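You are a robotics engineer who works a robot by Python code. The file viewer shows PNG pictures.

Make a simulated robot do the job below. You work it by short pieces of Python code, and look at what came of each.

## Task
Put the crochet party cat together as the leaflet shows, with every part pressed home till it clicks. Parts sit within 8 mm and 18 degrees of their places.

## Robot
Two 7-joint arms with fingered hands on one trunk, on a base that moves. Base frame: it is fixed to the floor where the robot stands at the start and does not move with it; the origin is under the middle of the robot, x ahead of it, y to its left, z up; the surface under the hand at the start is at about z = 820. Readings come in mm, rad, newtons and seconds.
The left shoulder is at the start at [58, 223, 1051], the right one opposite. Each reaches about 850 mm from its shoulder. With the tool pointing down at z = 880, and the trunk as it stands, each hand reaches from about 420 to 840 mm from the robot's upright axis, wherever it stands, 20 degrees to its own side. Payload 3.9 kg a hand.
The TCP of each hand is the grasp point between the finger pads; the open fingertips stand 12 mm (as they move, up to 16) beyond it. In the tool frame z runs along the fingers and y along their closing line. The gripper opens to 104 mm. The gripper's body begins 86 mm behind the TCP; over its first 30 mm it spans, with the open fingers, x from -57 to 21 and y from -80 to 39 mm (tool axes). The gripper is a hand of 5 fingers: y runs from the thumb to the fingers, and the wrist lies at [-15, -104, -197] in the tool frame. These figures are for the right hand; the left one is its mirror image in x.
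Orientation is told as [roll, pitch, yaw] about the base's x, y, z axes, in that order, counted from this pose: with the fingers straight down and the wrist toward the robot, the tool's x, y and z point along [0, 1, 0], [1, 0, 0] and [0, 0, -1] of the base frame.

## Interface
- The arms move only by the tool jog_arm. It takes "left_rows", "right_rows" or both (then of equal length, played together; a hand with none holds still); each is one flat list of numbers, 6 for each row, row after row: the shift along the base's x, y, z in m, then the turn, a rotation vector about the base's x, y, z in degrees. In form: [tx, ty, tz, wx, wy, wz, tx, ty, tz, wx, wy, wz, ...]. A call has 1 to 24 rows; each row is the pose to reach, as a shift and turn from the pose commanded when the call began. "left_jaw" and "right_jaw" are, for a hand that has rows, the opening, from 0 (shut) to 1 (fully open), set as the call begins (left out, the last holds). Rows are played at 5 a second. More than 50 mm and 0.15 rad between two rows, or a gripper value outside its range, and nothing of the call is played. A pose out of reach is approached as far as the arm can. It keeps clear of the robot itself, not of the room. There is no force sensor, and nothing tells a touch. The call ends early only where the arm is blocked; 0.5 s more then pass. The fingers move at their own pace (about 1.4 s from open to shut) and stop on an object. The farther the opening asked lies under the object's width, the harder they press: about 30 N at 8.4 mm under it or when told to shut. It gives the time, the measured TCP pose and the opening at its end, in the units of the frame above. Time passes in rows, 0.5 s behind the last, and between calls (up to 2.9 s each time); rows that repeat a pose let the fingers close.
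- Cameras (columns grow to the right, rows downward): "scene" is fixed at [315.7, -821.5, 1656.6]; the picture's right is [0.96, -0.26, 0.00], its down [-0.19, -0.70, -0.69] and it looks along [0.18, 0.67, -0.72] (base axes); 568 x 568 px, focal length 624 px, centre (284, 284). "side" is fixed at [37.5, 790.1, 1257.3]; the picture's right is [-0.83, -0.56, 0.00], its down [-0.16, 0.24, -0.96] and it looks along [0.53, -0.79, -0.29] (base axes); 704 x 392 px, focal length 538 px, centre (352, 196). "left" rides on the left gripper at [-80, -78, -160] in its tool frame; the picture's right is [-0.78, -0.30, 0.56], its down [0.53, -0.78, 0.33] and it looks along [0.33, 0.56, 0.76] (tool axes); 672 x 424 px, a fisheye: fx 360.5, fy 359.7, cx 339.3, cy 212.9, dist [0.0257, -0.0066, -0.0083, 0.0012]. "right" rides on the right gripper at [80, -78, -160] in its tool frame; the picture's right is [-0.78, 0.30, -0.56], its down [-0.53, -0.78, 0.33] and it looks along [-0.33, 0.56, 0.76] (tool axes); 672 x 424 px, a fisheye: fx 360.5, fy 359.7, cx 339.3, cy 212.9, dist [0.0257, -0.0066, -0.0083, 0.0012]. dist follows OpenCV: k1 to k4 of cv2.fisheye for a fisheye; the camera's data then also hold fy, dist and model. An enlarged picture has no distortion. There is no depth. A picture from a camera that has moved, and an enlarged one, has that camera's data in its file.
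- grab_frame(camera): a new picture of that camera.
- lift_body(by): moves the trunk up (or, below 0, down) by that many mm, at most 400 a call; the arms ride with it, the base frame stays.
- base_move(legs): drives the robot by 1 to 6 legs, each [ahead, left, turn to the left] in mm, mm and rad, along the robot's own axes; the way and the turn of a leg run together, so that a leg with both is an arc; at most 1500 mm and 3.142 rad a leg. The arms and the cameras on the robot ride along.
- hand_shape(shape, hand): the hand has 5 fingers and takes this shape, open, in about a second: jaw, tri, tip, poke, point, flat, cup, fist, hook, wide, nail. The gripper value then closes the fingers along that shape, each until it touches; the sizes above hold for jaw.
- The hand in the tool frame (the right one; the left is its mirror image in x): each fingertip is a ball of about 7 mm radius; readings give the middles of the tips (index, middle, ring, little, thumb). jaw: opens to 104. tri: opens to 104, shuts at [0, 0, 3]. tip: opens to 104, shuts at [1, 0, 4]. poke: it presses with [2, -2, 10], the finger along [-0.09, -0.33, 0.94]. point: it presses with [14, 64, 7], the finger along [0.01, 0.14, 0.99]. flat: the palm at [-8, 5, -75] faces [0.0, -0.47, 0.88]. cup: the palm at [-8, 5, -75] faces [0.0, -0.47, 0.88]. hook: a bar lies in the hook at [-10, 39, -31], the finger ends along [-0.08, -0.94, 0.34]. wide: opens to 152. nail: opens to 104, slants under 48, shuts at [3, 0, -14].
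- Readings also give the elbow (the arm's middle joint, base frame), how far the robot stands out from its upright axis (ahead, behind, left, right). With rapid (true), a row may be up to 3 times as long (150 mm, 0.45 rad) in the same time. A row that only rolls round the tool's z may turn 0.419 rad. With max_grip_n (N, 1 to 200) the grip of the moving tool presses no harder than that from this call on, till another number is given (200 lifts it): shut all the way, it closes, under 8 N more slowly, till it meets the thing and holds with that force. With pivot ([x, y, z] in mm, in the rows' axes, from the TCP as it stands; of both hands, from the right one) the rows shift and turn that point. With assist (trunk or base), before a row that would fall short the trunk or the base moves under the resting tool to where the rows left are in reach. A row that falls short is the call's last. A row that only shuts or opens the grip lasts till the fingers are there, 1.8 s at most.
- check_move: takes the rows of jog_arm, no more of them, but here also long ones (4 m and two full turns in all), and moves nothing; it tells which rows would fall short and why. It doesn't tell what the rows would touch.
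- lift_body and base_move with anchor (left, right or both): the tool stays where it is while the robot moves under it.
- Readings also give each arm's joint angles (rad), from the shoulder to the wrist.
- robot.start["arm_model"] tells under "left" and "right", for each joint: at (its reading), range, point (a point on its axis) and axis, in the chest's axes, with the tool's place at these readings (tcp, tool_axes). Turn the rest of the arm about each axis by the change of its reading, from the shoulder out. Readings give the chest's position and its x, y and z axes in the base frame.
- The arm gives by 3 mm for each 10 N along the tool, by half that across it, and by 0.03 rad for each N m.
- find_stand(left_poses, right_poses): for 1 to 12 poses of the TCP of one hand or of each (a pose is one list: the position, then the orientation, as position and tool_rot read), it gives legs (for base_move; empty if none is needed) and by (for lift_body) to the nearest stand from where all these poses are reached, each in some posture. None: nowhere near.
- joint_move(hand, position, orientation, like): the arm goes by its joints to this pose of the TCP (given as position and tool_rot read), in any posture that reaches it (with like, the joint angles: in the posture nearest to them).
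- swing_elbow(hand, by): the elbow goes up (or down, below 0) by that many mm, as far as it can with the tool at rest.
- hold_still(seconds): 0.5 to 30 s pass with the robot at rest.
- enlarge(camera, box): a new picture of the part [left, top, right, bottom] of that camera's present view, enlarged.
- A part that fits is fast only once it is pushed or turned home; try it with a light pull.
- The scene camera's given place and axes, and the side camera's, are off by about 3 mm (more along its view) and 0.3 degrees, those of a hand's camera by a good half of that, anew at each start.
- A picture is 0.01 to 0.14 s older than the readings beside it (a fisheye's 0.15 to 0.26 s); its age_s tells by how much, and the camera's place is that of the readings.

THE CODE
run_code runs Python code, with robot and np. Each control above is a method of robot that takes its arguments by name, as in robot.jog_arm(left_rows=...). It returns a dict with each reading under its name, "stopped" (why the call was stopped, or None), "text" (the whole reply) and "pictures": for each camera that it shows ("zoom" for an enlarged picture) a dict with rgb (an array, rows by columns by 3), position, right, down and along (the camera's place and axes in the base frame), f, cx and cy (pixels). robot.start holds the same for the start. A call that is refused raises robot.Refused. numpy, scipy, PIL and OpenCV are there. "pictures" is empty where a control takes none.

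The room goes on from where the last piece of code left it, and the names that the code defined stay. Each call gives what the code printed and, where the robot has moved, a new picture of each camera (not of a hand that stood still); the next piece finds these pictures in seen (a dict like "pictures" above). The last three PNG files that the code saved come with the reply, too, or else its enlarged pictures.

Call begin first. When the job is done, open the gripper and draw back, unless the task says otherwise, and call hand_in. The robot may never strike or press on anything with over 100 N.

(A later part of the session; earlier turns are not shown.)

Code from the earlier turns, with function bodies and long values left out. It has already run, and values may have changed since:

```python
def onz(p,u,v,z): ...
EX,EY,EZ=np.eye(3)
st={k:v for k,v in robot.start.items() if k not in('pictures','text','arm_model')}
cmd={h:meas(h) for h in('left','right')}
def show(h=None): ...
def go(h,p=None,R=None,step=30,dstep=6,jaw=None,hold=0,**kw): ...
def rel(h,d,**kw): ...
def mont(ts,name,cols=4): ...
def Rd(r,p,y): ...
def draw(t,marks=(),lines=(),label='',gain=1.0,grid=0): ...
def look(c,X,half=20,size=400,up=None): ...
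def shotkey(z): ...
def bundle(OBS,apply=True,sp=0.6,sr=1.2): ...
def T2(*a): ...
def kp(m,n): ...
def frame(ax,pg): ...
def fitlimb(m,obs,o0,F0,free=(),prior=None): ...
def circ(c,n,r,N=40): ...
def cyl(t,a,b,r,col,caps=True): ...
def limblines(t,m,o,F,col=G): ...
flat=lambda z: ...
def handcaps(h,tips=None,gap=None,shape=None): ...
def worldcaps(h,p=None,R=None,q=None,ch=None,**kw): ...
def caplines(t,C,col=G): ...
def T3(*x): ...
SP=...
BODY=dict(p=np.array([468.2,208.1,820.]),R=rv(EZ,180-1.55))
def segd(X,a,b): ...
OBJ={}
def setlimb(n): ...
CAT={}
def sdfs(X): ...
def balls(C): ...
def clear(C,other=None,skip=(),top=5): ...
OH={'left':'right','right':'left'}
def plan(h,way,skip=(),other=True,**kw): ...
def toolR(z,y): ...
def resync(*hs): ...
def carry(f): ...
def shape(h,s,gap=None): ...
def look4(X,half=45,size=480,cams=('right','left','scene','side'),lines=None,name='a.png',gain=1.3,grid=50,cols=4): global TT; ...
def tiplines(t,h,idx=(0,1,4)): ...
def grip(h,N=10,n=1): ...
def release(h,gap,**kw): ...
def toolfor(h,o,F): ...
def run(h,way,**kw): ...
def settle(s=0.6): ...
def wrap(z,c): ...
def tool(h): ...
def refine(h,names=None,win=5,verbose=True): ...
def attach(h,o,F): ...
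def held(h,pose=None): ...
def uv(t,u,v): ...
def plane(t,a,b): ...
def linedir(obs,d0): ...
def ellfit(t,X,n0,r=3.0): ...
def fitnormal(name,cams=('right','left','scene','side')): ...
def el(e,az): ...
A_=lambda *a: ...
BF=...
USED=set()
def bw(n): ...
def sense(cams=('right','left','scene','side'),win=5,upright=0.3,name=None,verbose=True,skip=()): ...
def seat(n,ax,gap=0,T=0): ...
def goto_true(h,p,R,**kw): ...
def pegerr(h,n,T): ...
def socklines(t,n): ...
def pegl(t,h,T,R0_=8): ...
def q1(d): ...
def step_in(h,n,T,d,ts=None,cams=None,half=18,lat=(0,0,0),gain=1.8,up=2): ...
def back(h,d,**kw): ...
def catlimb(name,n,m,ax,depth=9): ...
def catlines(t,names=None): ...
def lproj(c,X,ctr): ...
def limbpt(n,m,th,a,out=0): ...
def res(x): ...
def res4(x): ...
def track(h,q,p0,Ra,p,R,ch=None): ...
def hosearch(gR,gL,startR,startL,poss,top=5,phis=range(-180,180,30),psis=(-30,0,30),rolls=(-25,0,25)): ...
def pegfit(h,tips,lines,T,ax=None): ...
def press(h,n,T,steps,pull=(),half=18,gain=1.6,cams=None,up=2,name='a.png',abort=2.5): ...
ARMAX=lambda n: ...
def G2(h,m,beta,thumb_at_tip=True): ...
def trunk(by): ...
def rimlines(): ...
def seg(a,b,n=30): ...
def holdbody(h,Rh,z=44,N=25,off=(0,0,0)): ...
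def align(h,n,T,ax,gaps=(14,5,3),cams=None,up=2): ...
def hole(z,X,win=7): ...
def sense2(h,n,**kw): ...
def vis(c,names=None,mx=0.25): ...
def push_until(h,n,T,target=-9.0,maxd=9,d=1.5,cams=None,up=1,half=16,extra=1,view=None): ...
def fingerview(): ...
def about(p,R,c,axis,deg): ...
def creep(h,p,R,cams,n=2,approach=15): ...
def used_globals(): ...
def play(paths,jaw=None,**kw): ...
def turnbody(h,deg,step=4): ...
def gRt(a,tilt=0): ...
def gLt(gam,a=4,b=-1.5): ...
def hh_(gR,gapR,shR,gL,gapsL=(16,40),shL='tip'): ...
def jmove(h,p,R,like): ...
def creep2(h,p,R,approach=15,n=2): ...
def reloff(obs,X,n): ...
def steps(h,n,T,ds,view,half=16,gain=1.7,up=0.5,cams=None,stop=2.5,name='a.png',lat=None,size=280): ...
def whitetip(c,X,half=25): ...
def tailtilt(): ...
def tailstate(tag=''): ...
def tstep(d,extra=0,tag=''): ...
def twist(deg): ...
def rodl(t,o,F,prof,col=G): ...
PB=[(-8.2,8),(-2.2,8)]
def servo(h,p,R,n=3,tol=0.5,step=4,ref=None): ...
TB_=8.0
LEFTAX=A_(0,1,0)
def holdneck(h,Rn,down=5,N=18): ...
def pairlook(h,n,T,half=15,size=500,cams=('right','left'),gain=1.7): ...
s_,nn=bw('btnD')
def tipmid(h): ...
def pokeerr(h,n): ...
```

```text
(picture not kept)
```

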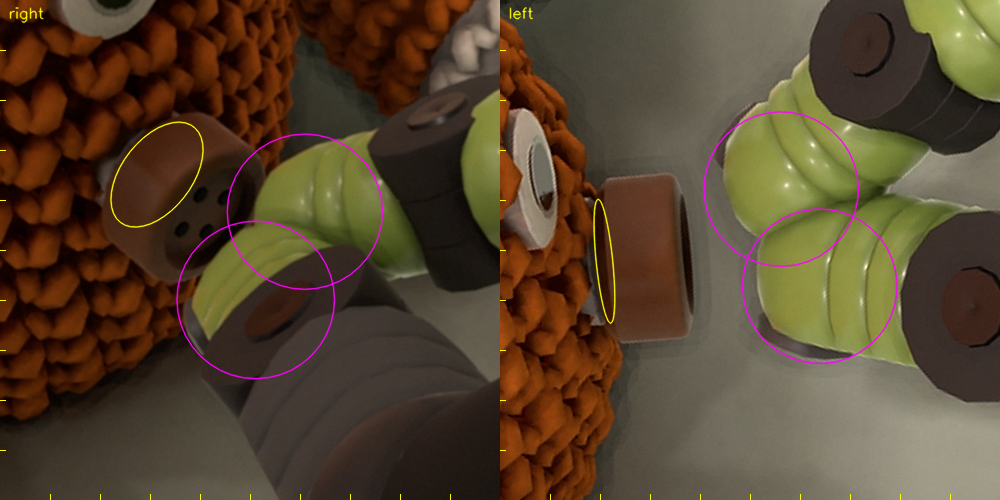

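```python
def tipmid(h,w=0.75): return tool(h)[0]+tool(h)[1]@(w*np.array(st[h+'_fingertips'][0])+(1-w)*np.array(st[h+'_fingertips'][4]))
def poke(h,n,ds,views,half=18,size=260,up=0.5,cams=None,fix=2,name='a.png',gain=1.7,at=6):
    ts=[];s0,nn=bw(n);cams=cams or (h,OH[h]);c0_=None
    for i,d in enumerate(ds):
        s_,n2=bw(n);dd=tipmid(h)-s_;lat=dd-(dd@n2)*n2
        rel(h,-nn*d-(lat*0.7 if i<fix else 0),step=2);settle(0.5);sense(cams=cams,upright=up,verbose=False,skip=(n,),win=4)
        s_,n2=bw(n);dd=tipmid(h)-s_;gv=(tool(h)[0]-cmd[h][0])@nn
        print('step %.1f tips out %.1f lat %.1f give %.1f socket moved %.1f'%(d,dd@n2,np.linalg.norm(dd-(dd@n2)*n2),gv,-(s_-s0)@nn))
        ts.append([draw(t,gain=gain,label='%.1f g%.1f'%(dd@n2,gv)) for t in [look(v,s0+nn*at,half,size,EZ) for v in views] if t is not None])
    mont([r[j] for j in range(len(ts[0])) for r in ts],name,len(ts))
poke('right','btnD',[2,2.5,2.5,2,2,2,1.5],('left',))
```

```text
step 2.0 tips out 19.7 lat 1.3 give 1.9 socket moved 0.0
step 2.5 tips out 18.2 lat 0.7 give 2.9 socket moved 0.0
step 2.5 tips out 17.8 lat 1.1 give 5.1 socket moved 0.1
step 2.0 tips out 17.5 lat 1.5 give 6.5 socket moved 0.3
step 2.0 tips out 17.6 lat 1.8 give 8.7 socket moved 0.3
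step 2.0 tips out 17.0 lat 2.2 give 9.1 socket moved 1.3
step 1.5 tips out 17.0 lat 2.2 give 10.0 socket moved 1.8
at 1051 s; pictures: scene, right, side, z.png, a.png
```

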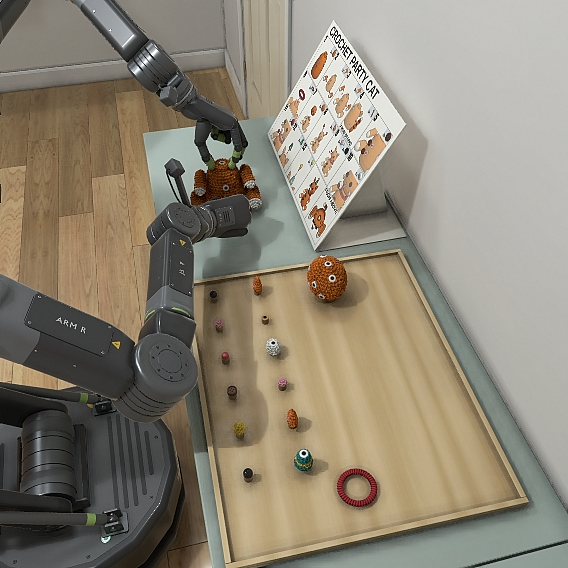

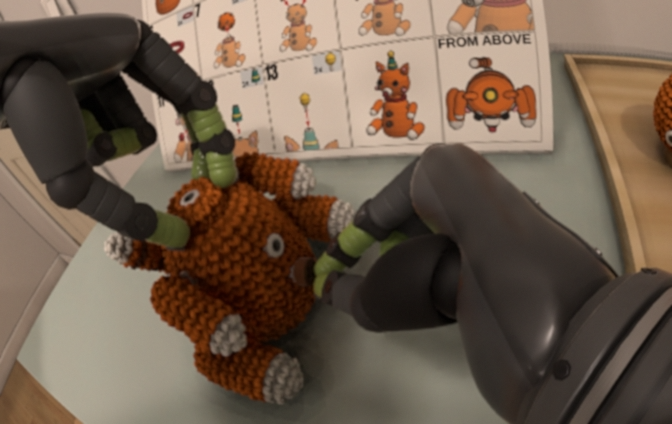

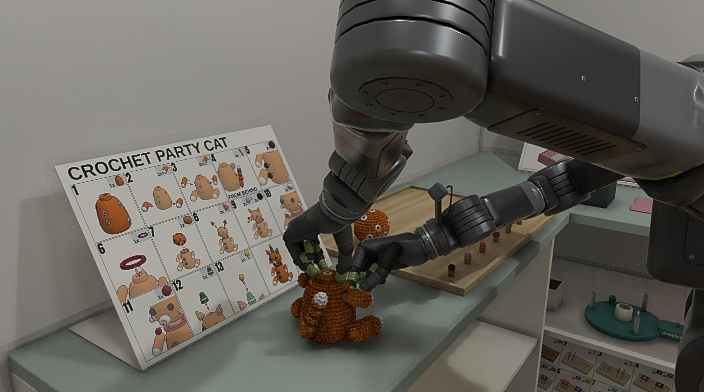

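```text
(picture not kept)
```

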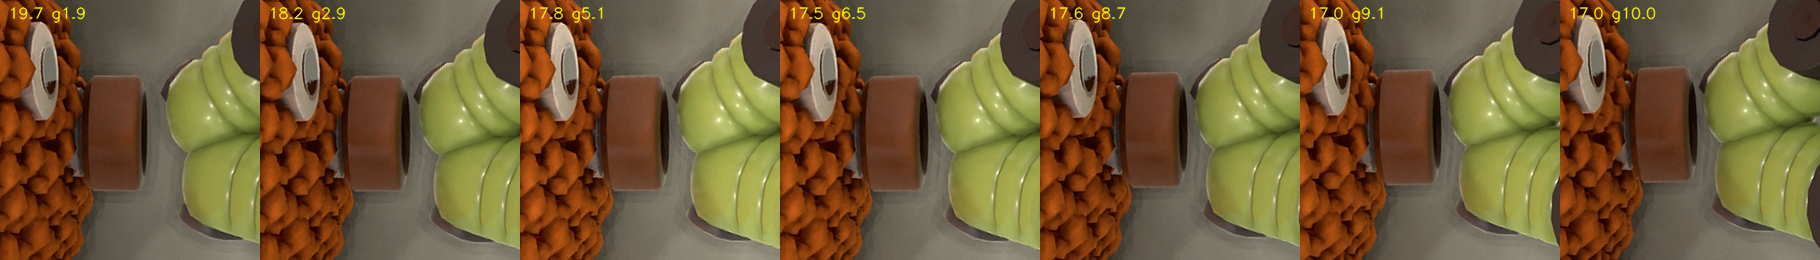

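```python
s_,nn=bw('btnD');rel('right',nn*13,step=3);settle();release('right',28);settle();sense(upright=0.5,skip=('btnD',))
def repinch(h,n,T,ax,depth=-8.2,N=10,out=0.8,up=0.5,cams=None):
    ref=lambda:sense(cams=cams or (h,OH[h]),upright=up,verbose=False,skip=(n,),win=4)
    p,R=toolfor(h,*seat(n,BODY['R']@ax,depth+out,T));nn=bw(n)[1]
    goto_true(h,p+nn*7,R,step=5);settle();ref();p,R=toolfor(h,*seat(n,BODY['R']@ax,depth+out,T));servo(h,p,R,n=1,ref=ref);grip(h,4);grip(h,N);settle();ref()
repinch('right','btnD',TB_,LEFTAX)
steps('right','btnD',TB_,[0,-1.2,-1.2,-1.2],('left',),half=15,size=300,cams=('right','left'))
```

```text
seen right:neck right:btnU left:neck scene:neck scene:btnU +4 static
body [471.39 209.64 819.73] rpy [ -0.     0.05 -92.92] moved [ 0.19  0.15 -0.1  -0.01  0.    0.03] {'right': [0.77, -0.51, -1.25], 'left': [0.85, 0.01, 9.46]}
final err [ 0.03  0.53 -0.35]
right gap 11.5 [[0.7, 12.5, 4.1], [-8.4, -3.2, -54.2], [-25.0, -6.8, -62.4], [-35.4, -7.8, -66.3], [-0.8, -13.9, 2.5]]
right gap 9.3 [[1.4, 10.9, 4.9], [-8.1, -2.3, -58.8], [-24.4, -4.3, -65.2], [-37.5, -5.3, -69.5], [-0.1, -13.0, 3.0]]
cmd -7.2 gap -7.43 socket moved -0.21 hand lag 0.02 grip 9.3
cmd -6.0 gap -7.20 socket moved -0.38 hand lag -0.77 grip 9.2
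cmd -4.8 gap -6.85 socket moved -0.38 hand lag -1.62 grip 9.1
cmd -3.6 gap -0.99 socket moved -0.05 hand lag 2.71 grip 6.2
at 1067 s; pictures: scene, right, side, z.png, a.png
```

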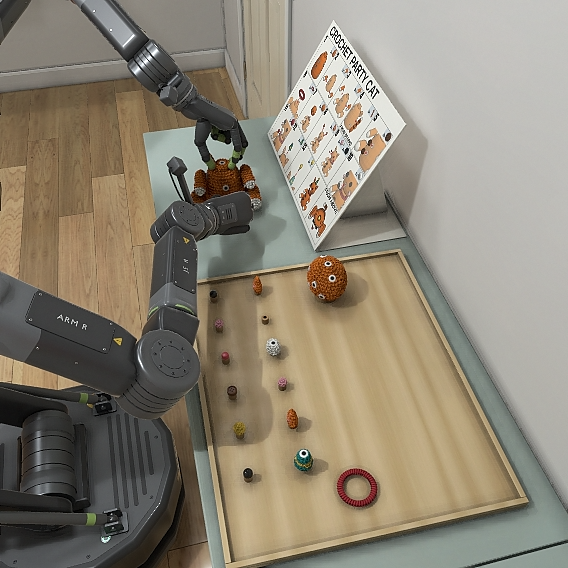

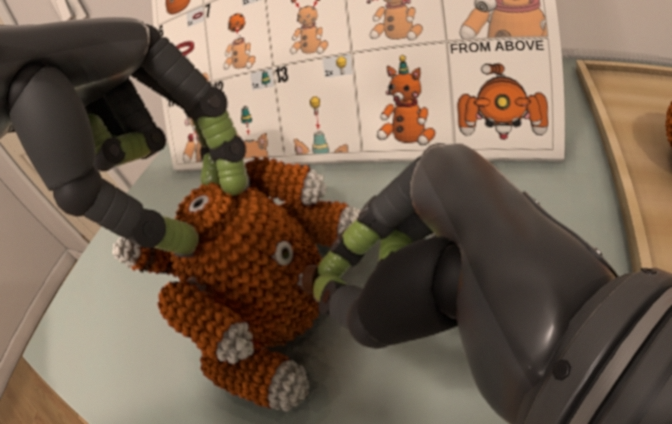

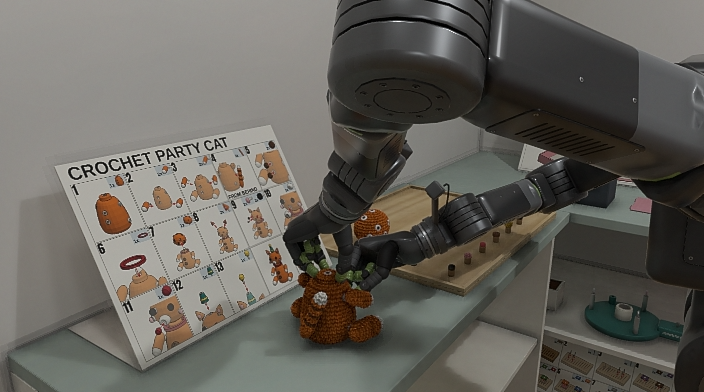

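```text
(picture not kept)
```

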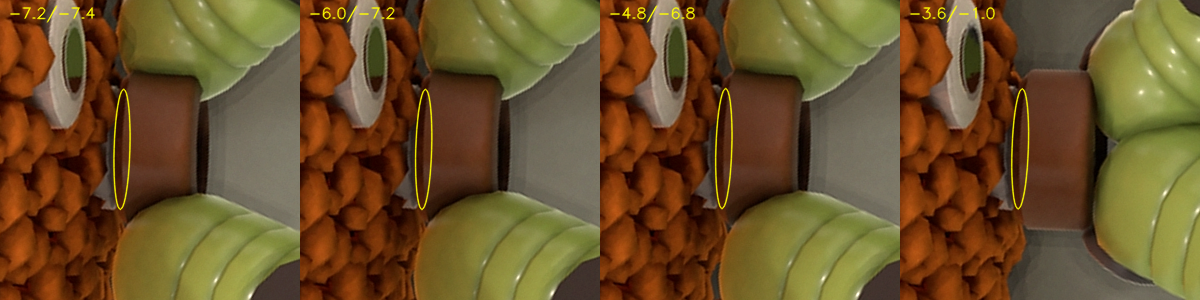

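```python
USED.add('btnD');s_,nn=bw('btnD');CAT['btnD']=[(BF['btnD'][0]+BF['btnD'][1]*4,BF['btnD'][0]+BF['btnD'][1]*4.1,8)]
rel('right',nn*20,step=6);release('right',32);rel('left',[0,0,4],step=2)
def hover(nme,Rp,zc,via=True,up=32):
    pp=A_(*SP[nme][:2],zc)-3.7*Rp[:,2]
    way=([(cmd['right'][0]+[0,-50,50],cmd['right'][1]),([460,-40,990],Rd(10,0,0))] if via else [])+[(pp+[0,0,100],Rp),(pp+[0,0,up],Rp)]
    plan('right',way);return way
Rp=Rd(-30,0,0);way=hover('btn2',Rp,846)
```

```text
right [466.77  85.42 917.98] ik True mg 0.54 [(37.0, 'cat_btnD', 't4'), (45.6, 'body', 't4'), (46.2, 'cat_armL', 't0'), (47.2, 'cat_armR', 't4')]
right [460. -40. 990.] ik True mg 0.43 [(80.4, 'ear1', 'palm'), (86.9, 'rim', 'f3'), (98.8, 'table', 't4'), (99.8, 'tray', 'f3')]
right [ 383.9  -277.22  949.2 ] ik True mg 0.09 [(91.5, 'btn2', 't0'), (97.2, 'nose', 't4'), (98.7, 'muz', 't0'), (99.6, 'rim', 't4')]
right [ 383.9  -277.22  881.2 ] ik True mg 0.10 [(27.6, 'btn2', 't0'), (34.5, 'rim', 't4'), (44.7, 'tray', 't4'), (46.7, 'chk2', 'f0')]
every row is in reach
at 1070 s; pictures: scene, right, side
```

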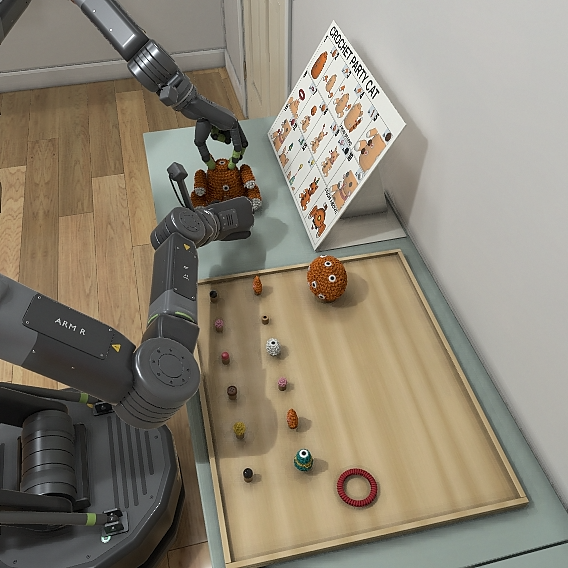

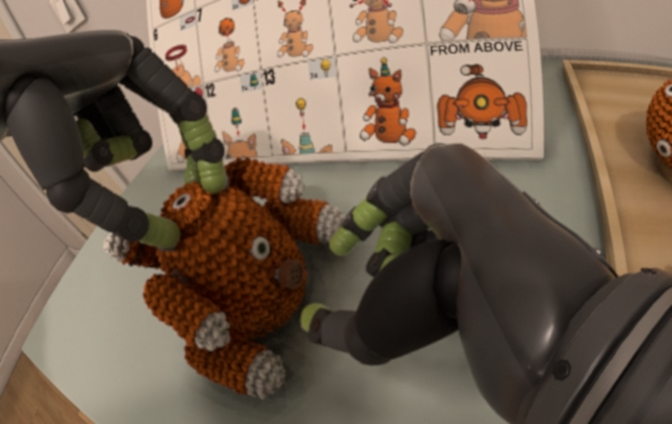

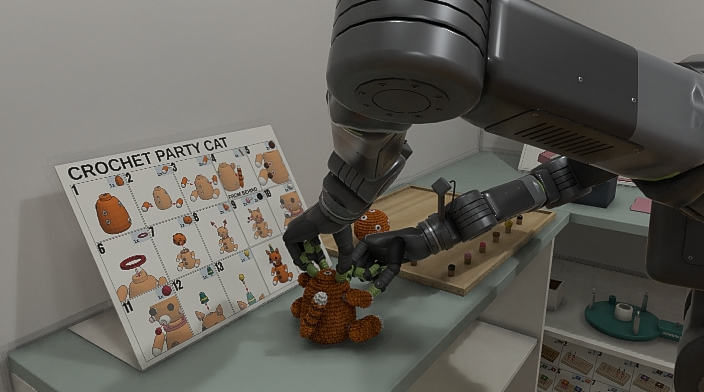

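```python
run('right',way,step=28);settle();refine('right');show()
ob=A_(*SP['btn2'][:2],840.3);Fb=frame(el(0,0),-EZ)
look4(ob+[0,0,2],half=18,size=480,gain=1.5,cams=('right','scene','side'),lines=lambda t:rodl(t,ob,Fb,PB))
```

```text
refine right ['muz'] dx [-0.11 -0.08 -0.09 -0.05  0.06  0.  ] res [0.01]
left p [469.9 206.6 923.1] err [ 0.63 -1.87  5.79] rerr [-0.09 -0.11  0.01] gap 26.5 q [-0.9   2.22  0.65  2.11  0.96 -0.61  1.52]
right p [ 384.2 -276.2  879.8] err [ 0.3   1.02 -1.4 ] rerr [ 0.21  0.11 -0.  ] gap 29.1 q [ 1.64  0.94 -1.99  2.38  0.58 -1.7   1.35]
at 1077 s; pictures: scene, right, side, a.png
```

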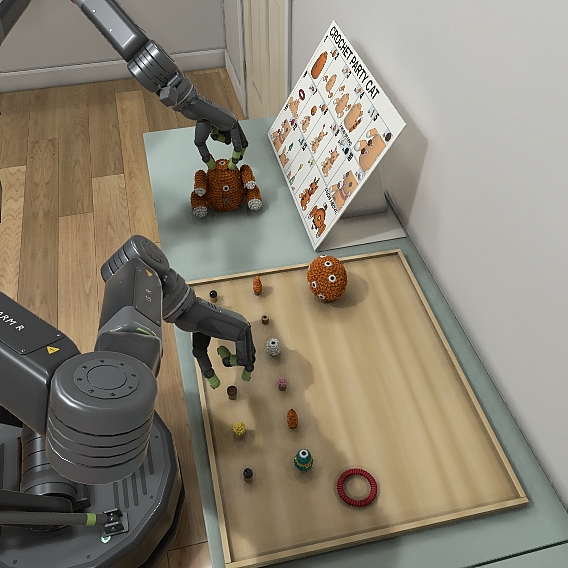

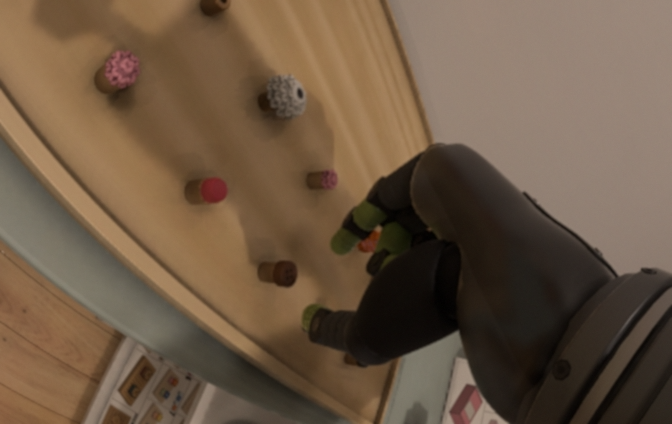

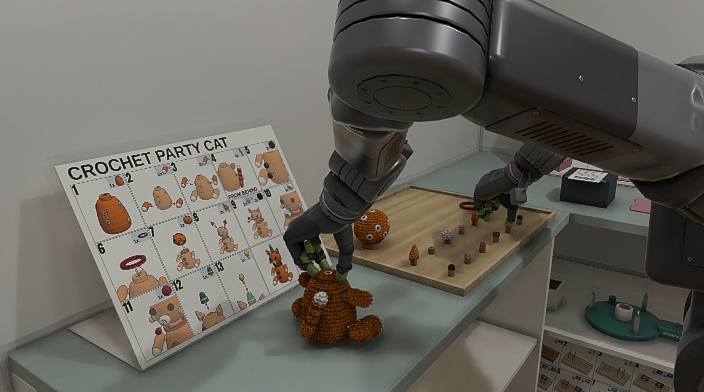

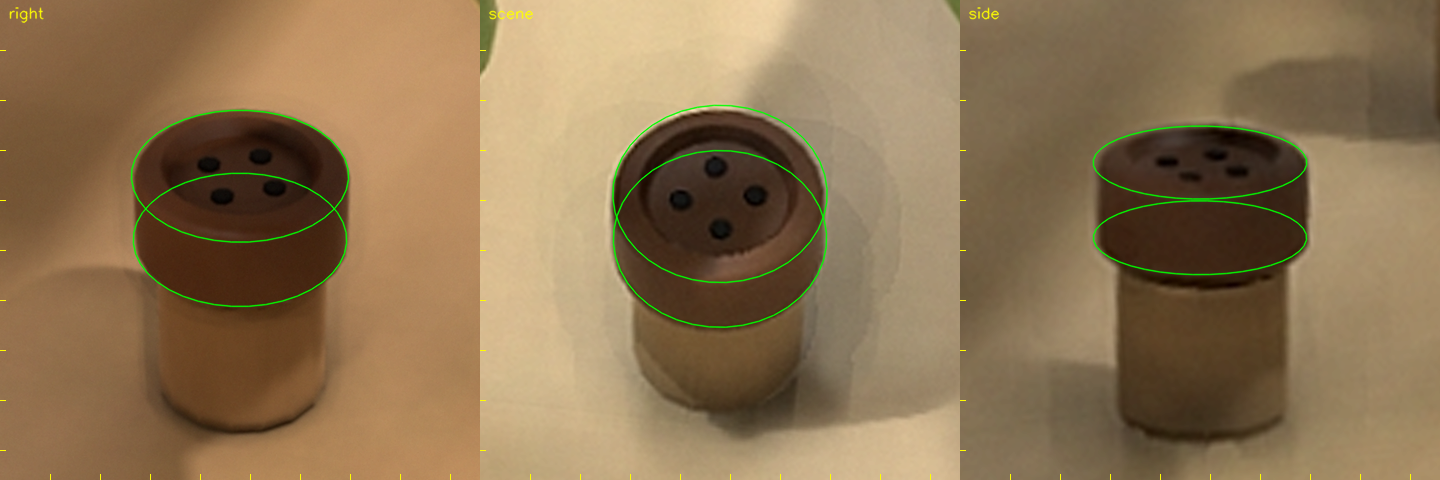

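```python
H=np.array([onz(TT['right'],u,v,848.1) for u,v in[(208,164),(260,157),(274,188),(222,196)]]);c_=H.mean(0);angs=[np.degrees(np.arctan2(*(h_-c_)[1::-1])) for h_ in H];az_=np.mean([(a+45)%90-45 for a in angs]);print(c_,az_)
Fb=frame(el(0,az_),-EZ)
def pick(nme,ob,Fb,Rp,zc,prof,T,N=10,yoff=0.6,half=22):
    pp=A_(ob[0],ob[1],zc)-3.7*Rp[:,2]+yoff*Rp[:,1]
    goto_true('right',pp+[0,0,14],Rp,step=8,dstep=3);settle();refine('right',verbose=False)
    servo('right',pp,Rp);grip('right',4);grip('right',N);settle();refine('right',verbose=False)
    look4(ob+[0,0,5],half=26,size=360,gain=1.5,cams=('right','scene','side'),lines=lambda t:rodl(t,ob,Fb,prof)+tiplines(t,'right',(0,4)),name='b.png')
    attach('right',ob,Fb);OBJ.pop(nme,None)
    rel('right',[0,0,6],step=2);rel('right',[0,0,14],step=5);settle();refine('right',verbose=False);print(st['right_finger_gap'],st['right_fingertips'])
    o2,F2=held('right');look4(o2,half=half,size=480,gain=1.5,cams=('right','scene','side'),lines=lambda t:rodl(t,o2,F2,prof)+pegl(t,'right',T,T))
pick('btn2',ob,Fb,Rd(-30,0,az_/2),845.7,PB,TB_)
```

```text
[ 383.98 -279.36  848.1 ] -3.344582721446505
final err [ 0.5  -0.4  -0.43]
right gap 6.1 [[-0.2, 11.9, 4.4], [-9.8, -4.1, -56.4], [-25.3, -6.3, -61.1], [-36.7, -7.1, -67.0], [-0.4, -13.1, 4.4]]
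right gap 7.9 [[0.7, 12.3, 3.9], [-9.2, -3.3, -58.1], [-25.3, -4.9, -64.5], [-37.4, -5.1, -69.7], [0.4, -12.8, 2.8]]
7.8 [[0.7, 12.3, 3.9], [-9.9, -2.7, -59.0], [-26.0, -3.4, -64.1], [-36.5, -4.8, -70.9], [0.4, -12.8, 2.8]]
at 1089 s; pictures: scene, right, side, b.png, a.png
```

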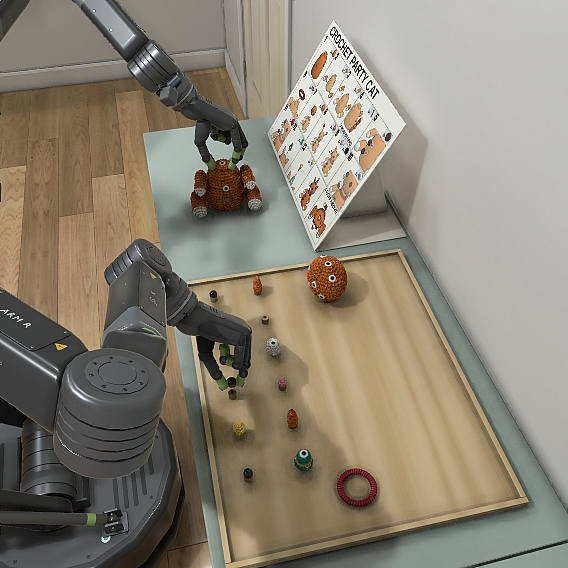

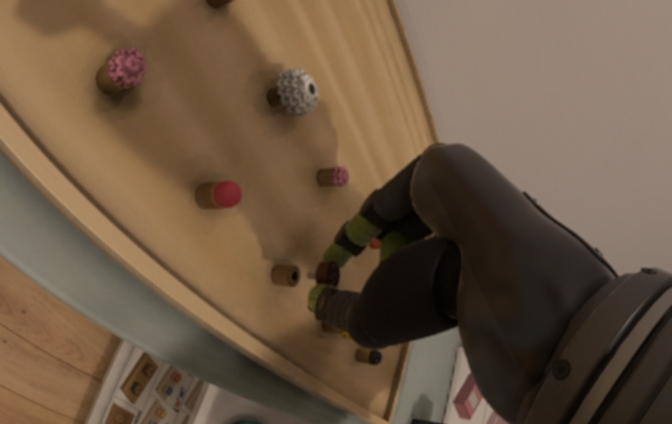

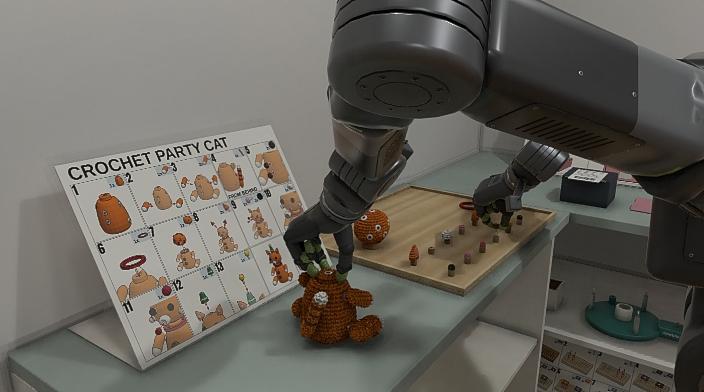

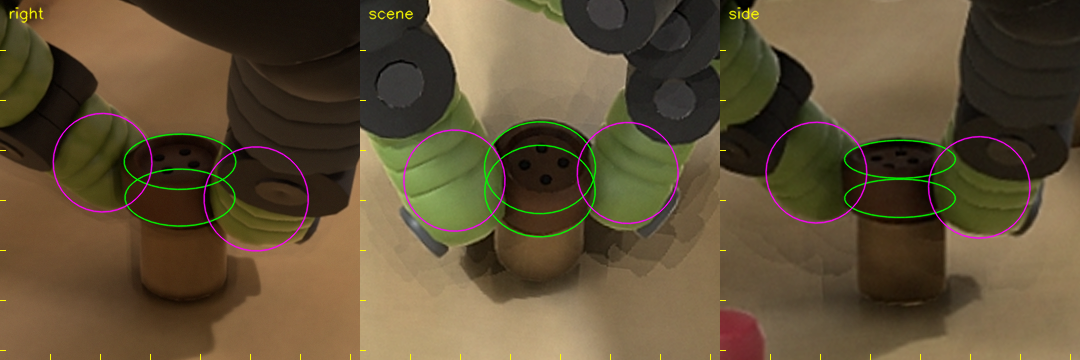

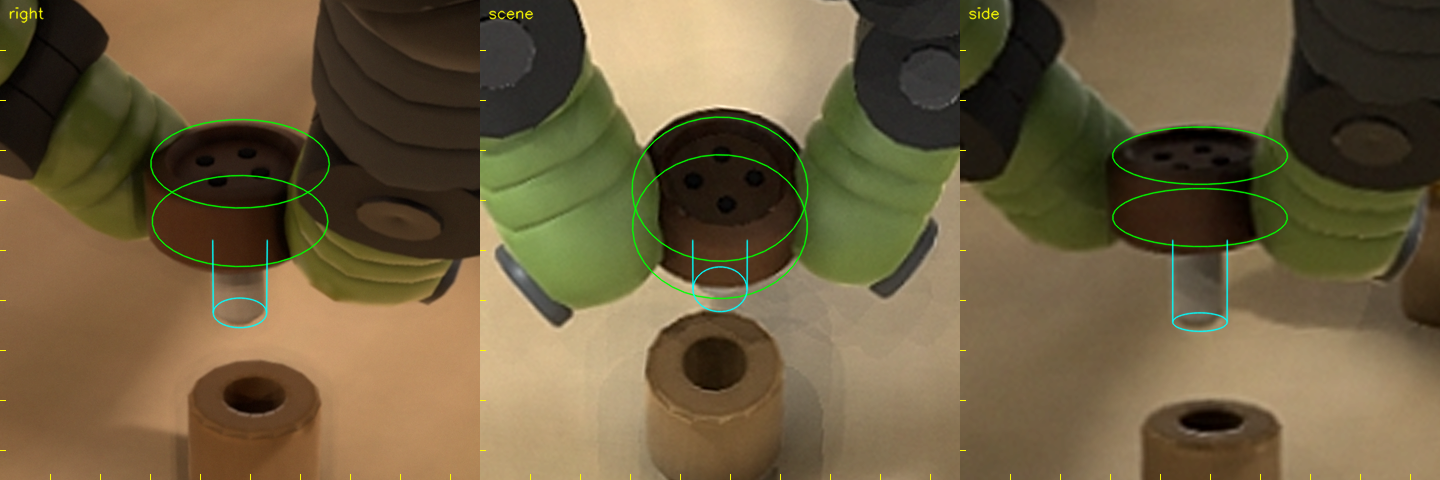

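```python
pI,RI=toolfor('right',*seat('btnU',BODY['R']@LEFTAX,25,TB_))
wayR=[(cmd['right'][0]+[0,0,90],cmd['right'][1]),([460,-40,990],Rd(15,0,0)),(pI+[0,-50,40],RI),(pI,RI)]
plan('right',wayR);run('right',wayR,step=25,dstep=6);rel('left',[0,0,-3],step=2);settle();sense(upright=0.5)
align('right','btnU',TB_,LEFTAX,gaps=(12,6,3),cams=('right','left','scene'),up=0.5);pairlook('right','btnU',TB_)
```

```text
right [ 384.92 -276.78  959.19] ik True mg 0.10 [(49.8, 'rim', 't4'), (54.5, 'tray', 't0'), (58.6, 'chk2', 'f0'), (60.5, 'table', 't0')]
right [460. -40. 990.] ik True mg 0.12 [(103.3, 'ear1', 't0'), (104.0, 'nose', 't4'), (108.4, 'muz', 't0'), (114.7, 'chk1', 't4')]
right [466.56  81.4  935.44] ik True mg 0.42 [(92.3, 'cat_btnD', 't4'), (92.5, 'ear1', 'palm'), (92.6, 'body', 't4'), (92.9, 'OTHER', 'cam')]
right [466.56 131.4  895.44] ik True mg 0.56 [(29.9, 'cat_btnD', 't4'), (32.8, 'body', 't0'), (42.0, 'cat_armL', 't0'), (42.6, 'cat_armR', 't4')]
every row is in reach
seen right:neck right:btnU left:neck scene:neck +6 static
body [471.84 207.65 820.12] rpy [ -0.    -0.06 -93.39] moved [ 1.23 -1.68  0.09  0.05 -0.   -0.09] {'right': [-0.09, 0.71, -0.44], 'left': [1.05, -1.4, 7.91]}
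gap 13.49 lateral [0.31 0.06 0.34] angle 0.4 ax in body [0. 1. 0.]
gap 6.22 lateral [-0.41 -0.16 -0.83] angle 0.4 ax in body [0. 1. 0.]
gap 3.79 lateral [ 0.26 -0.04 -0.1 ] angle 0.2 ax in body [-0.  1.  0.]
at 1100 s; pictures: scene, right, side, z.png, a.png
```

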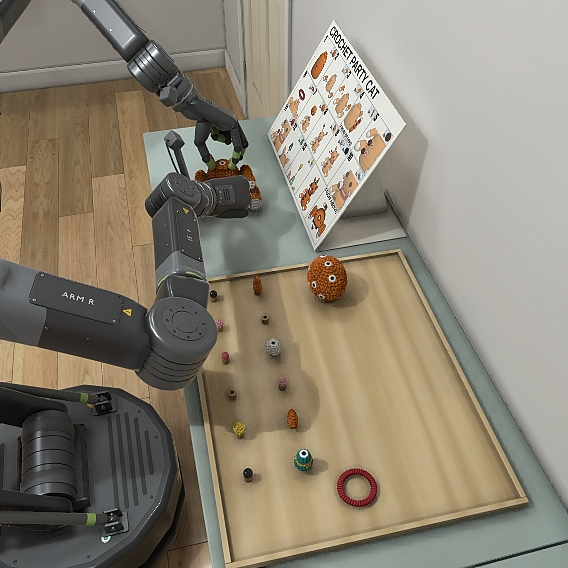

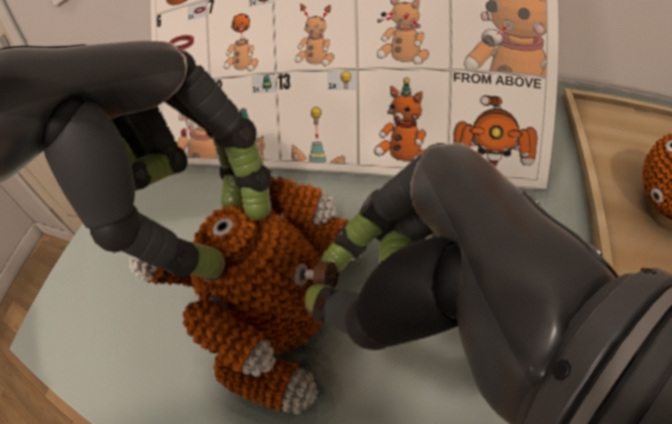

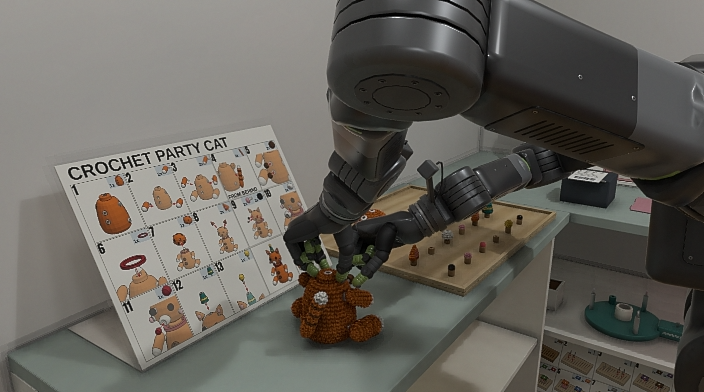

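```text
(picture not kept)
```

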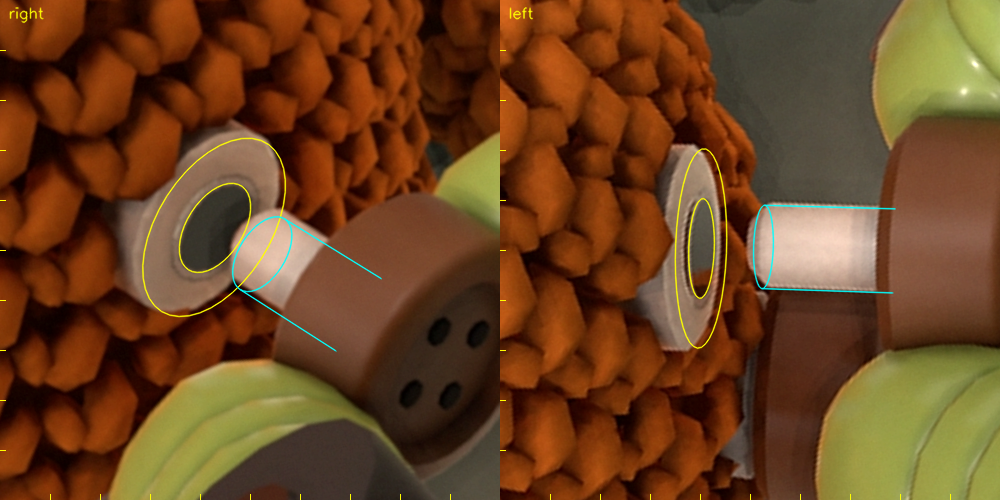

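```python
lat,g_=reloff([(TT['right'],(257,244),(215,227)),(TT['left'],(757,246),(699,248))],*bw('btnU'))
steps('right','btnU',TB_,[2.5,2.5,2.5,2.5,1.2],('left','right'),half=15,size=260,cams=('right','left'),lat=lat*0.7)
```

```text
gap 3.87 move [ 0.05 -0.21 -0.94] res [ 0.06 -0.04 -0.02  0.07]
cmd 1.3 gap 1.31 socket moved 0.04 hand lag -0.02 grip 8.1
cmd -1.2 gap -1.75 socket moved 0.14 hand lag -0.67 grip 8.1
cmd -3.7 gap -4.01 socket moved 0.07 hand lag -0.36 grip 8.1
cmd -6.2 gap -5.92 socket moved 0.16 hand lag 0.14 grip 8.1
cmd -7.4 gap -8.24 socket moved 0.41 hand lag -1.23 grip 8.1
at 1107 s; pictures: scene, right, side, z.png, a.png
```

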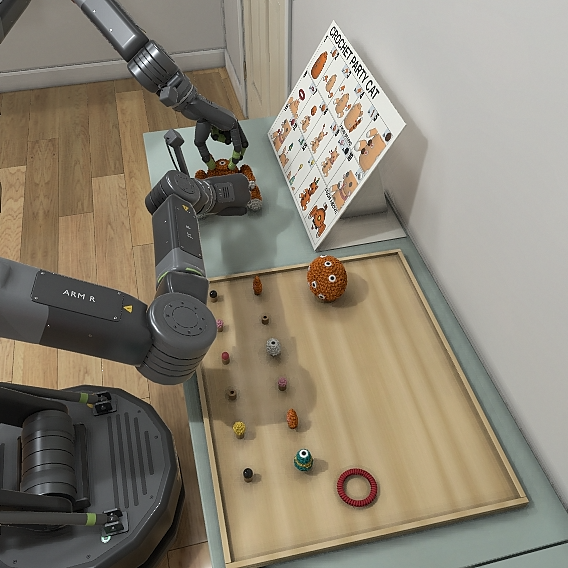

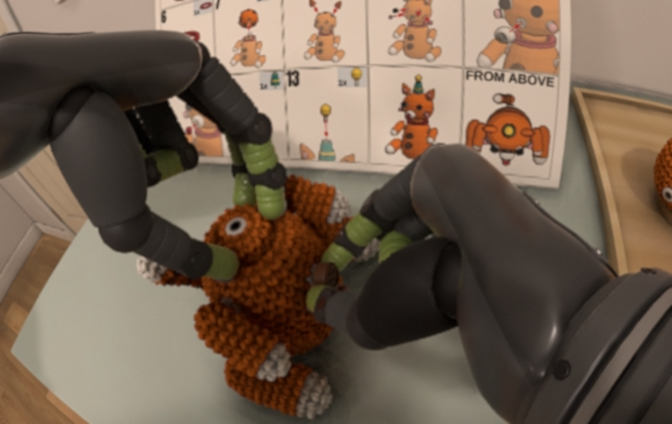

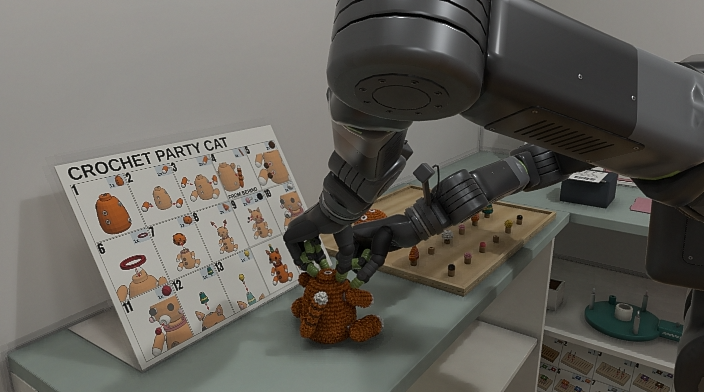

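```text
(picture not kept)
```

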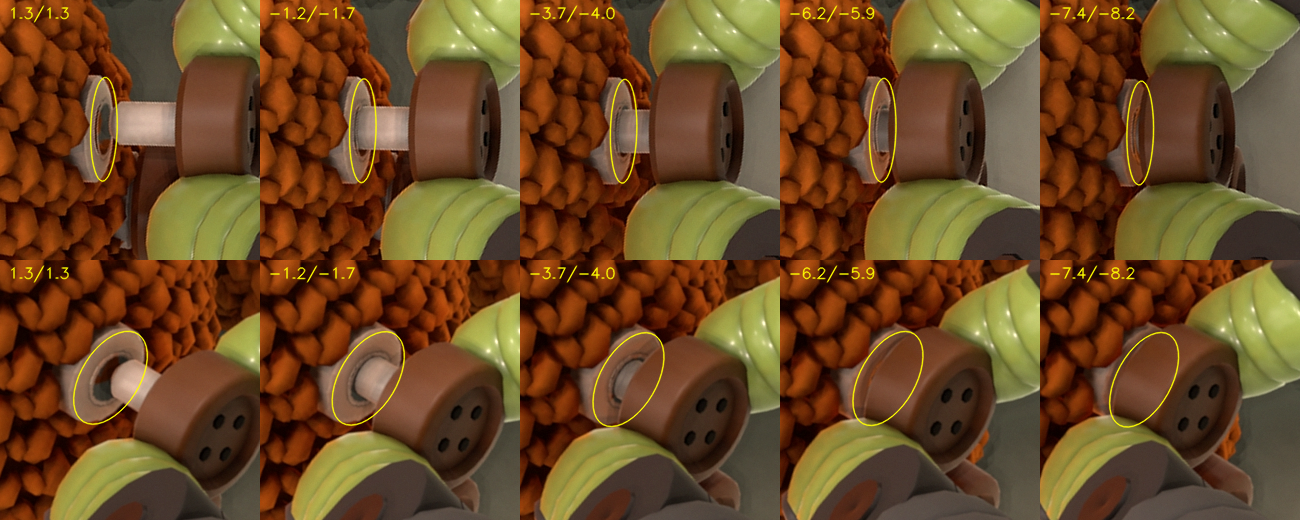

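```python
def poke2(h,n,face,views,give=6,half=18,size=260,up=0.5,cams=None,name='b.png',gain=1.7,maxn=12):
    """face: how far the part's front stands out of the socket's mouth"""
    ts=[];cams=cams or (h,OH[h]);ref=lambda:sense(cams=cams,upright=up,verbose=False,skip=(n,),win=4)
    ref();s0,nn=bw(n);gs=[]
    for i in range(2):
        s_,n2=bw(n);dd=tipmid(h)-s_;lat=dd-(dd@n2)*n2;rel(h,-lat*0.8-nn*(dd@n2-(face+9.5+3))*(i==0),step=3);settle(0.5);ref();gs.append((tool(h)[0]-cmd[h][0])@nn)
    g0=np.mean(gs);gv=0
    for i in range(maxn):
        d=min(2,max(0.8,give-gv));rel(h,-nn*d,step=2);settle(0.5);ref()
        s_,n2=bw(n);dd=tipmid(h)-s_;gv=(tool(h)[0]-cmd[h][0])@nn-g0
        print('tips out %.1f lat %.1f give %.1f socket moved %.1f'%(dd@n2,np.linalg.norm(dd-(dd@n2)*n2),gv,-(s_-s0)@nn))
        ts.append([draw(t,gain=gain,label='%.1f g%.1f'%(dd@n2,gv)) for t in [look(v,s0+nn*face*0.7,half,size,EZ) for v in views] if t is not None])
        if gv>give-0.3 or -(s_-s0)@nn>4: break
    mont([r[j] for j in range(len(ts[0])) for r in ts],name,len(ts));rel(h,nn*(max(gv,0)+5),step=3);settle()
s_,nn=bw('btnU');release('right',26);settle();rel('right',nn*19,step=5);grip('right',8);settle()
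poke2('right','btnU',8.5,('left',),give=6)
release('right',28);settle();sense(upright=0.5,skip=('btnU',))
repinch('right','btnU',TB_,LEFTAX,out=0.3,N=14)
steps('right','btnU',TB_,[0,-1.2,-1.2,-0.8],('left',),half=15,size=300,cams=('right','left'))
```

```text
right gap 0.0 [[1.6, 1.7, 3.9], [-9.0, -3.6, -52.3], [-25.6, -6.6, -60.2], [-35.8, -7.7, -66.1], [-1.0, -7.2, 3.1]]
tips out 18.8 lat 1.0 give -0.2 socket moved 0.1
tips out 17.4 lat 0.6 give 0.4 socket moved 0.0
tips out 17.4 lat 0.8 give 2.4 socket moved -0.0
tips out 17.4 lat 0.7 give 4.2 socket moved 0.2
tips out 17.2 lat 1.0 give 5.5 socket moved 0.5
tips out 17.2 lat 1.0 give 6.2 socket moved 0.5
seen right:neck left:neck scene:neck +4 static
body [472.03 208.1  820.04] rpy [ -0.     0.   -93.25] moved [ 0.58 -0.34 -0.09  0.    0.    0.  ] {'right': [1.36, -2.21, -0.76], 'left': [1.27, -1.44, 7.78]}
final err [-0.13 -0.06 -0.58]
right gap 10.6 [[0.4, 12.0, 3.6], [-8.1, -2.8, -53.6], [-25.4, -7.1, -60.5], [-35.4, -5.9, -67.3], [-0.1, -14.6, 2.9]]
right gap 10.8 [[1.4, 10.9, 3.9], [-8.1, -2.6, -57.9], [-25.1, -4.9, -65.6], [-37.5, -5.3, -69.8], [-0.9, -13.5, 2.4]]
cmd -7.2 gap -7.16 socket moved -0.02 hand lag 0.08 grip 10.1
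cmd -6.0 gap -6.58 socket moved -0.12 hand lag -0.44 grip 9.8
cmd -4.8 gap -6.70 socket moved -0.20 hand lag -1.69 grip 9.9
cmd -4.0 gap -6.71 socket moved -0.27 hand lag -2.43 grip 9.9
at 1136 s; pictures: scene, side, b.png, z.png, a.png
```

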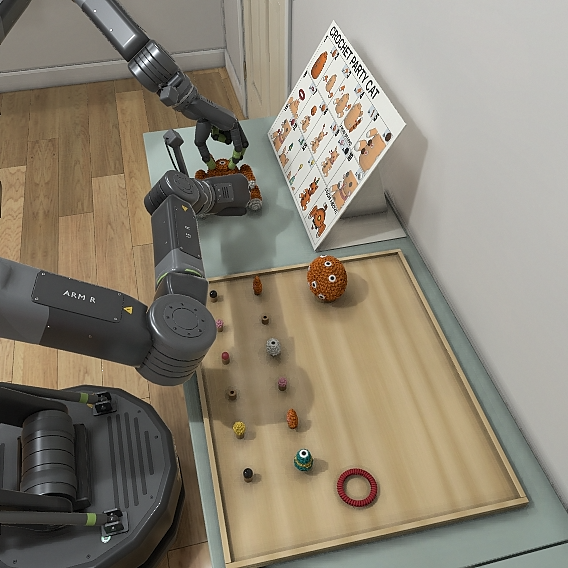

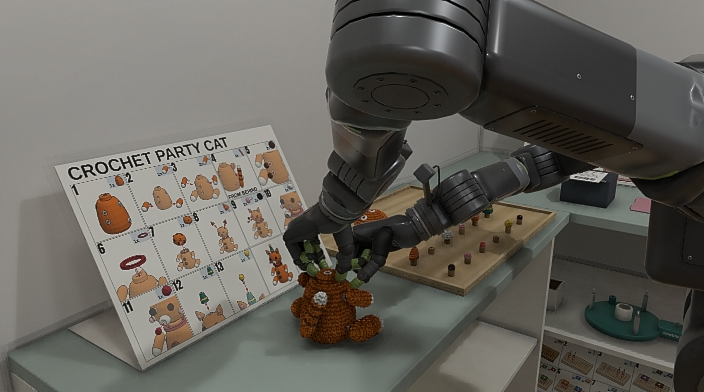

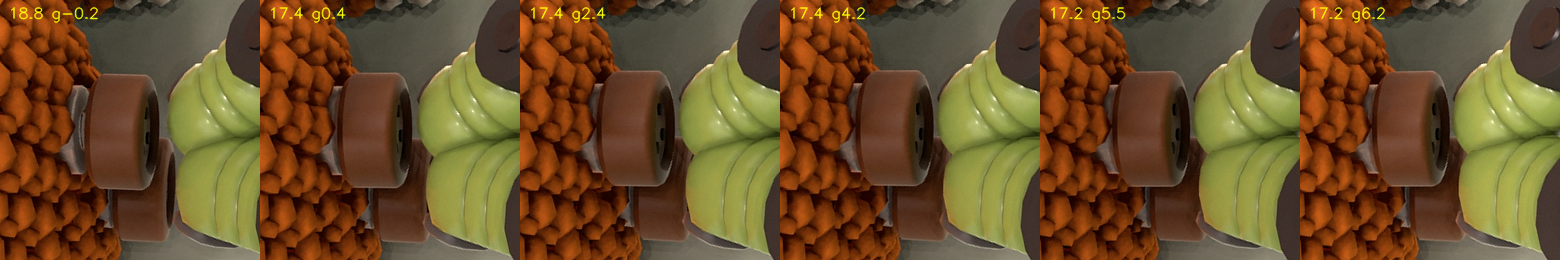

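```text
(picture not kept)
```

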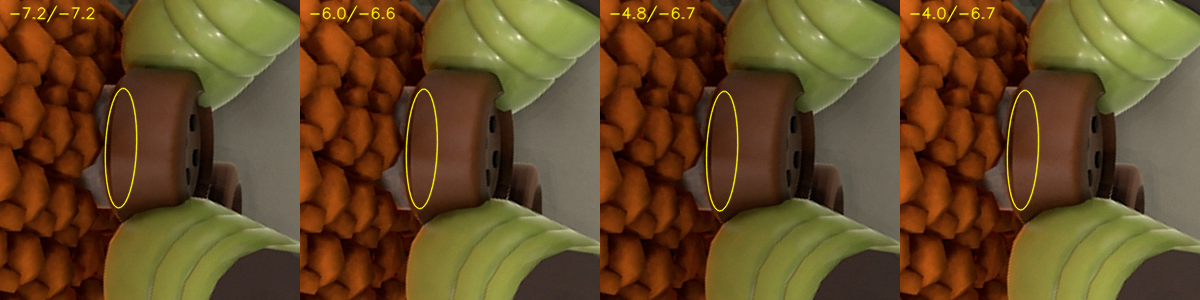

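```python
s_,nn=bw('btnU');rel('right',-nn*2,step=2);release('right',28);settle();rel('right',nn*25,step=6)
USED.add('btnU');CAT['btnU']=[(BF['btnU'][0]+BF['btnU'][1]*4,BF['btnU'][0]+BF['btnU'][1]*4.1,8)]
rel('left',[0,0,8],step=2);settle();release('left',50);settle();back('left',20,step=8);go('left',[470,300,1030],Rd(-25,0,-10),step=20)
Rr=Rd(0,0,0);way=[(cmd['right'][0]+[0,-50,50],cmd['right'][1]),([480,-60,1000],Rd(15,0,0)),(A_(520,-472,960),Rr),(A_(520,-472,900),Rr)]
plan('right',way);run('right',way,step=30);shape('right','tri',76);settle();refine('right');show()
look4(A_(520.75,-472.84,831),half=38,size=520,gain=1.3,cams=('right','scene','side'))
```

```text
right [467.7   88.52 943.95] ik True mg 0.51 [(37.2, 'cat_btnU', 't0'), (47.0, 'body', 't0'), (48.6, 'cat_armL', 't0'), (49.2, 'cat_btnD', 't0')]
right [ 480.  -60. 1000.] ik True mg 0.46 [(102.5, 'cat_btnU', 't4'), (105.1, 'ear1', 'f3'), (111.9, 'cat_armL', 't0'), (112.4, 'rim', 'f3')]
right [ 520. -472.  960.] ik True mg 0.46 [(90.4, 'hat', 't4'), (94.2, 'ear2', 't4'), (98.7, 'head', 't0'), (114.0, 'ring', 't0')]
right [ 520. -472.  900.] ik True mg 0.92 [(54.0, 'ring', 't0'), (54.4, 'hat', 't4'), (62.9, 'tray', 't0'), (68.9, 'table', 't0')]
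every row is in reach
refine right ['hat'] dx [-0.14 -0.73  0.09 -0.09  0.06  0.29] res [0.04]
left p [ 469.6  298.  1031.6] err [-0.4 -2.   1.6] rerr [ 0.11 -0.14 -0.03] gap 50.5 q [-0.6   1.88  0.63  1.86  2.02 -0.72  0.33]
right p [ 520.9 -470.4  901.3] err [0.9 1.6 1.3] rerr [-0.06 -0.    0.17] gap 75.2 q [ 1.51  1.33 -1.6   1.57  1.34 -0.8   0.33]
at 1158 s; pictures: scene, right, left, side, a.png
```

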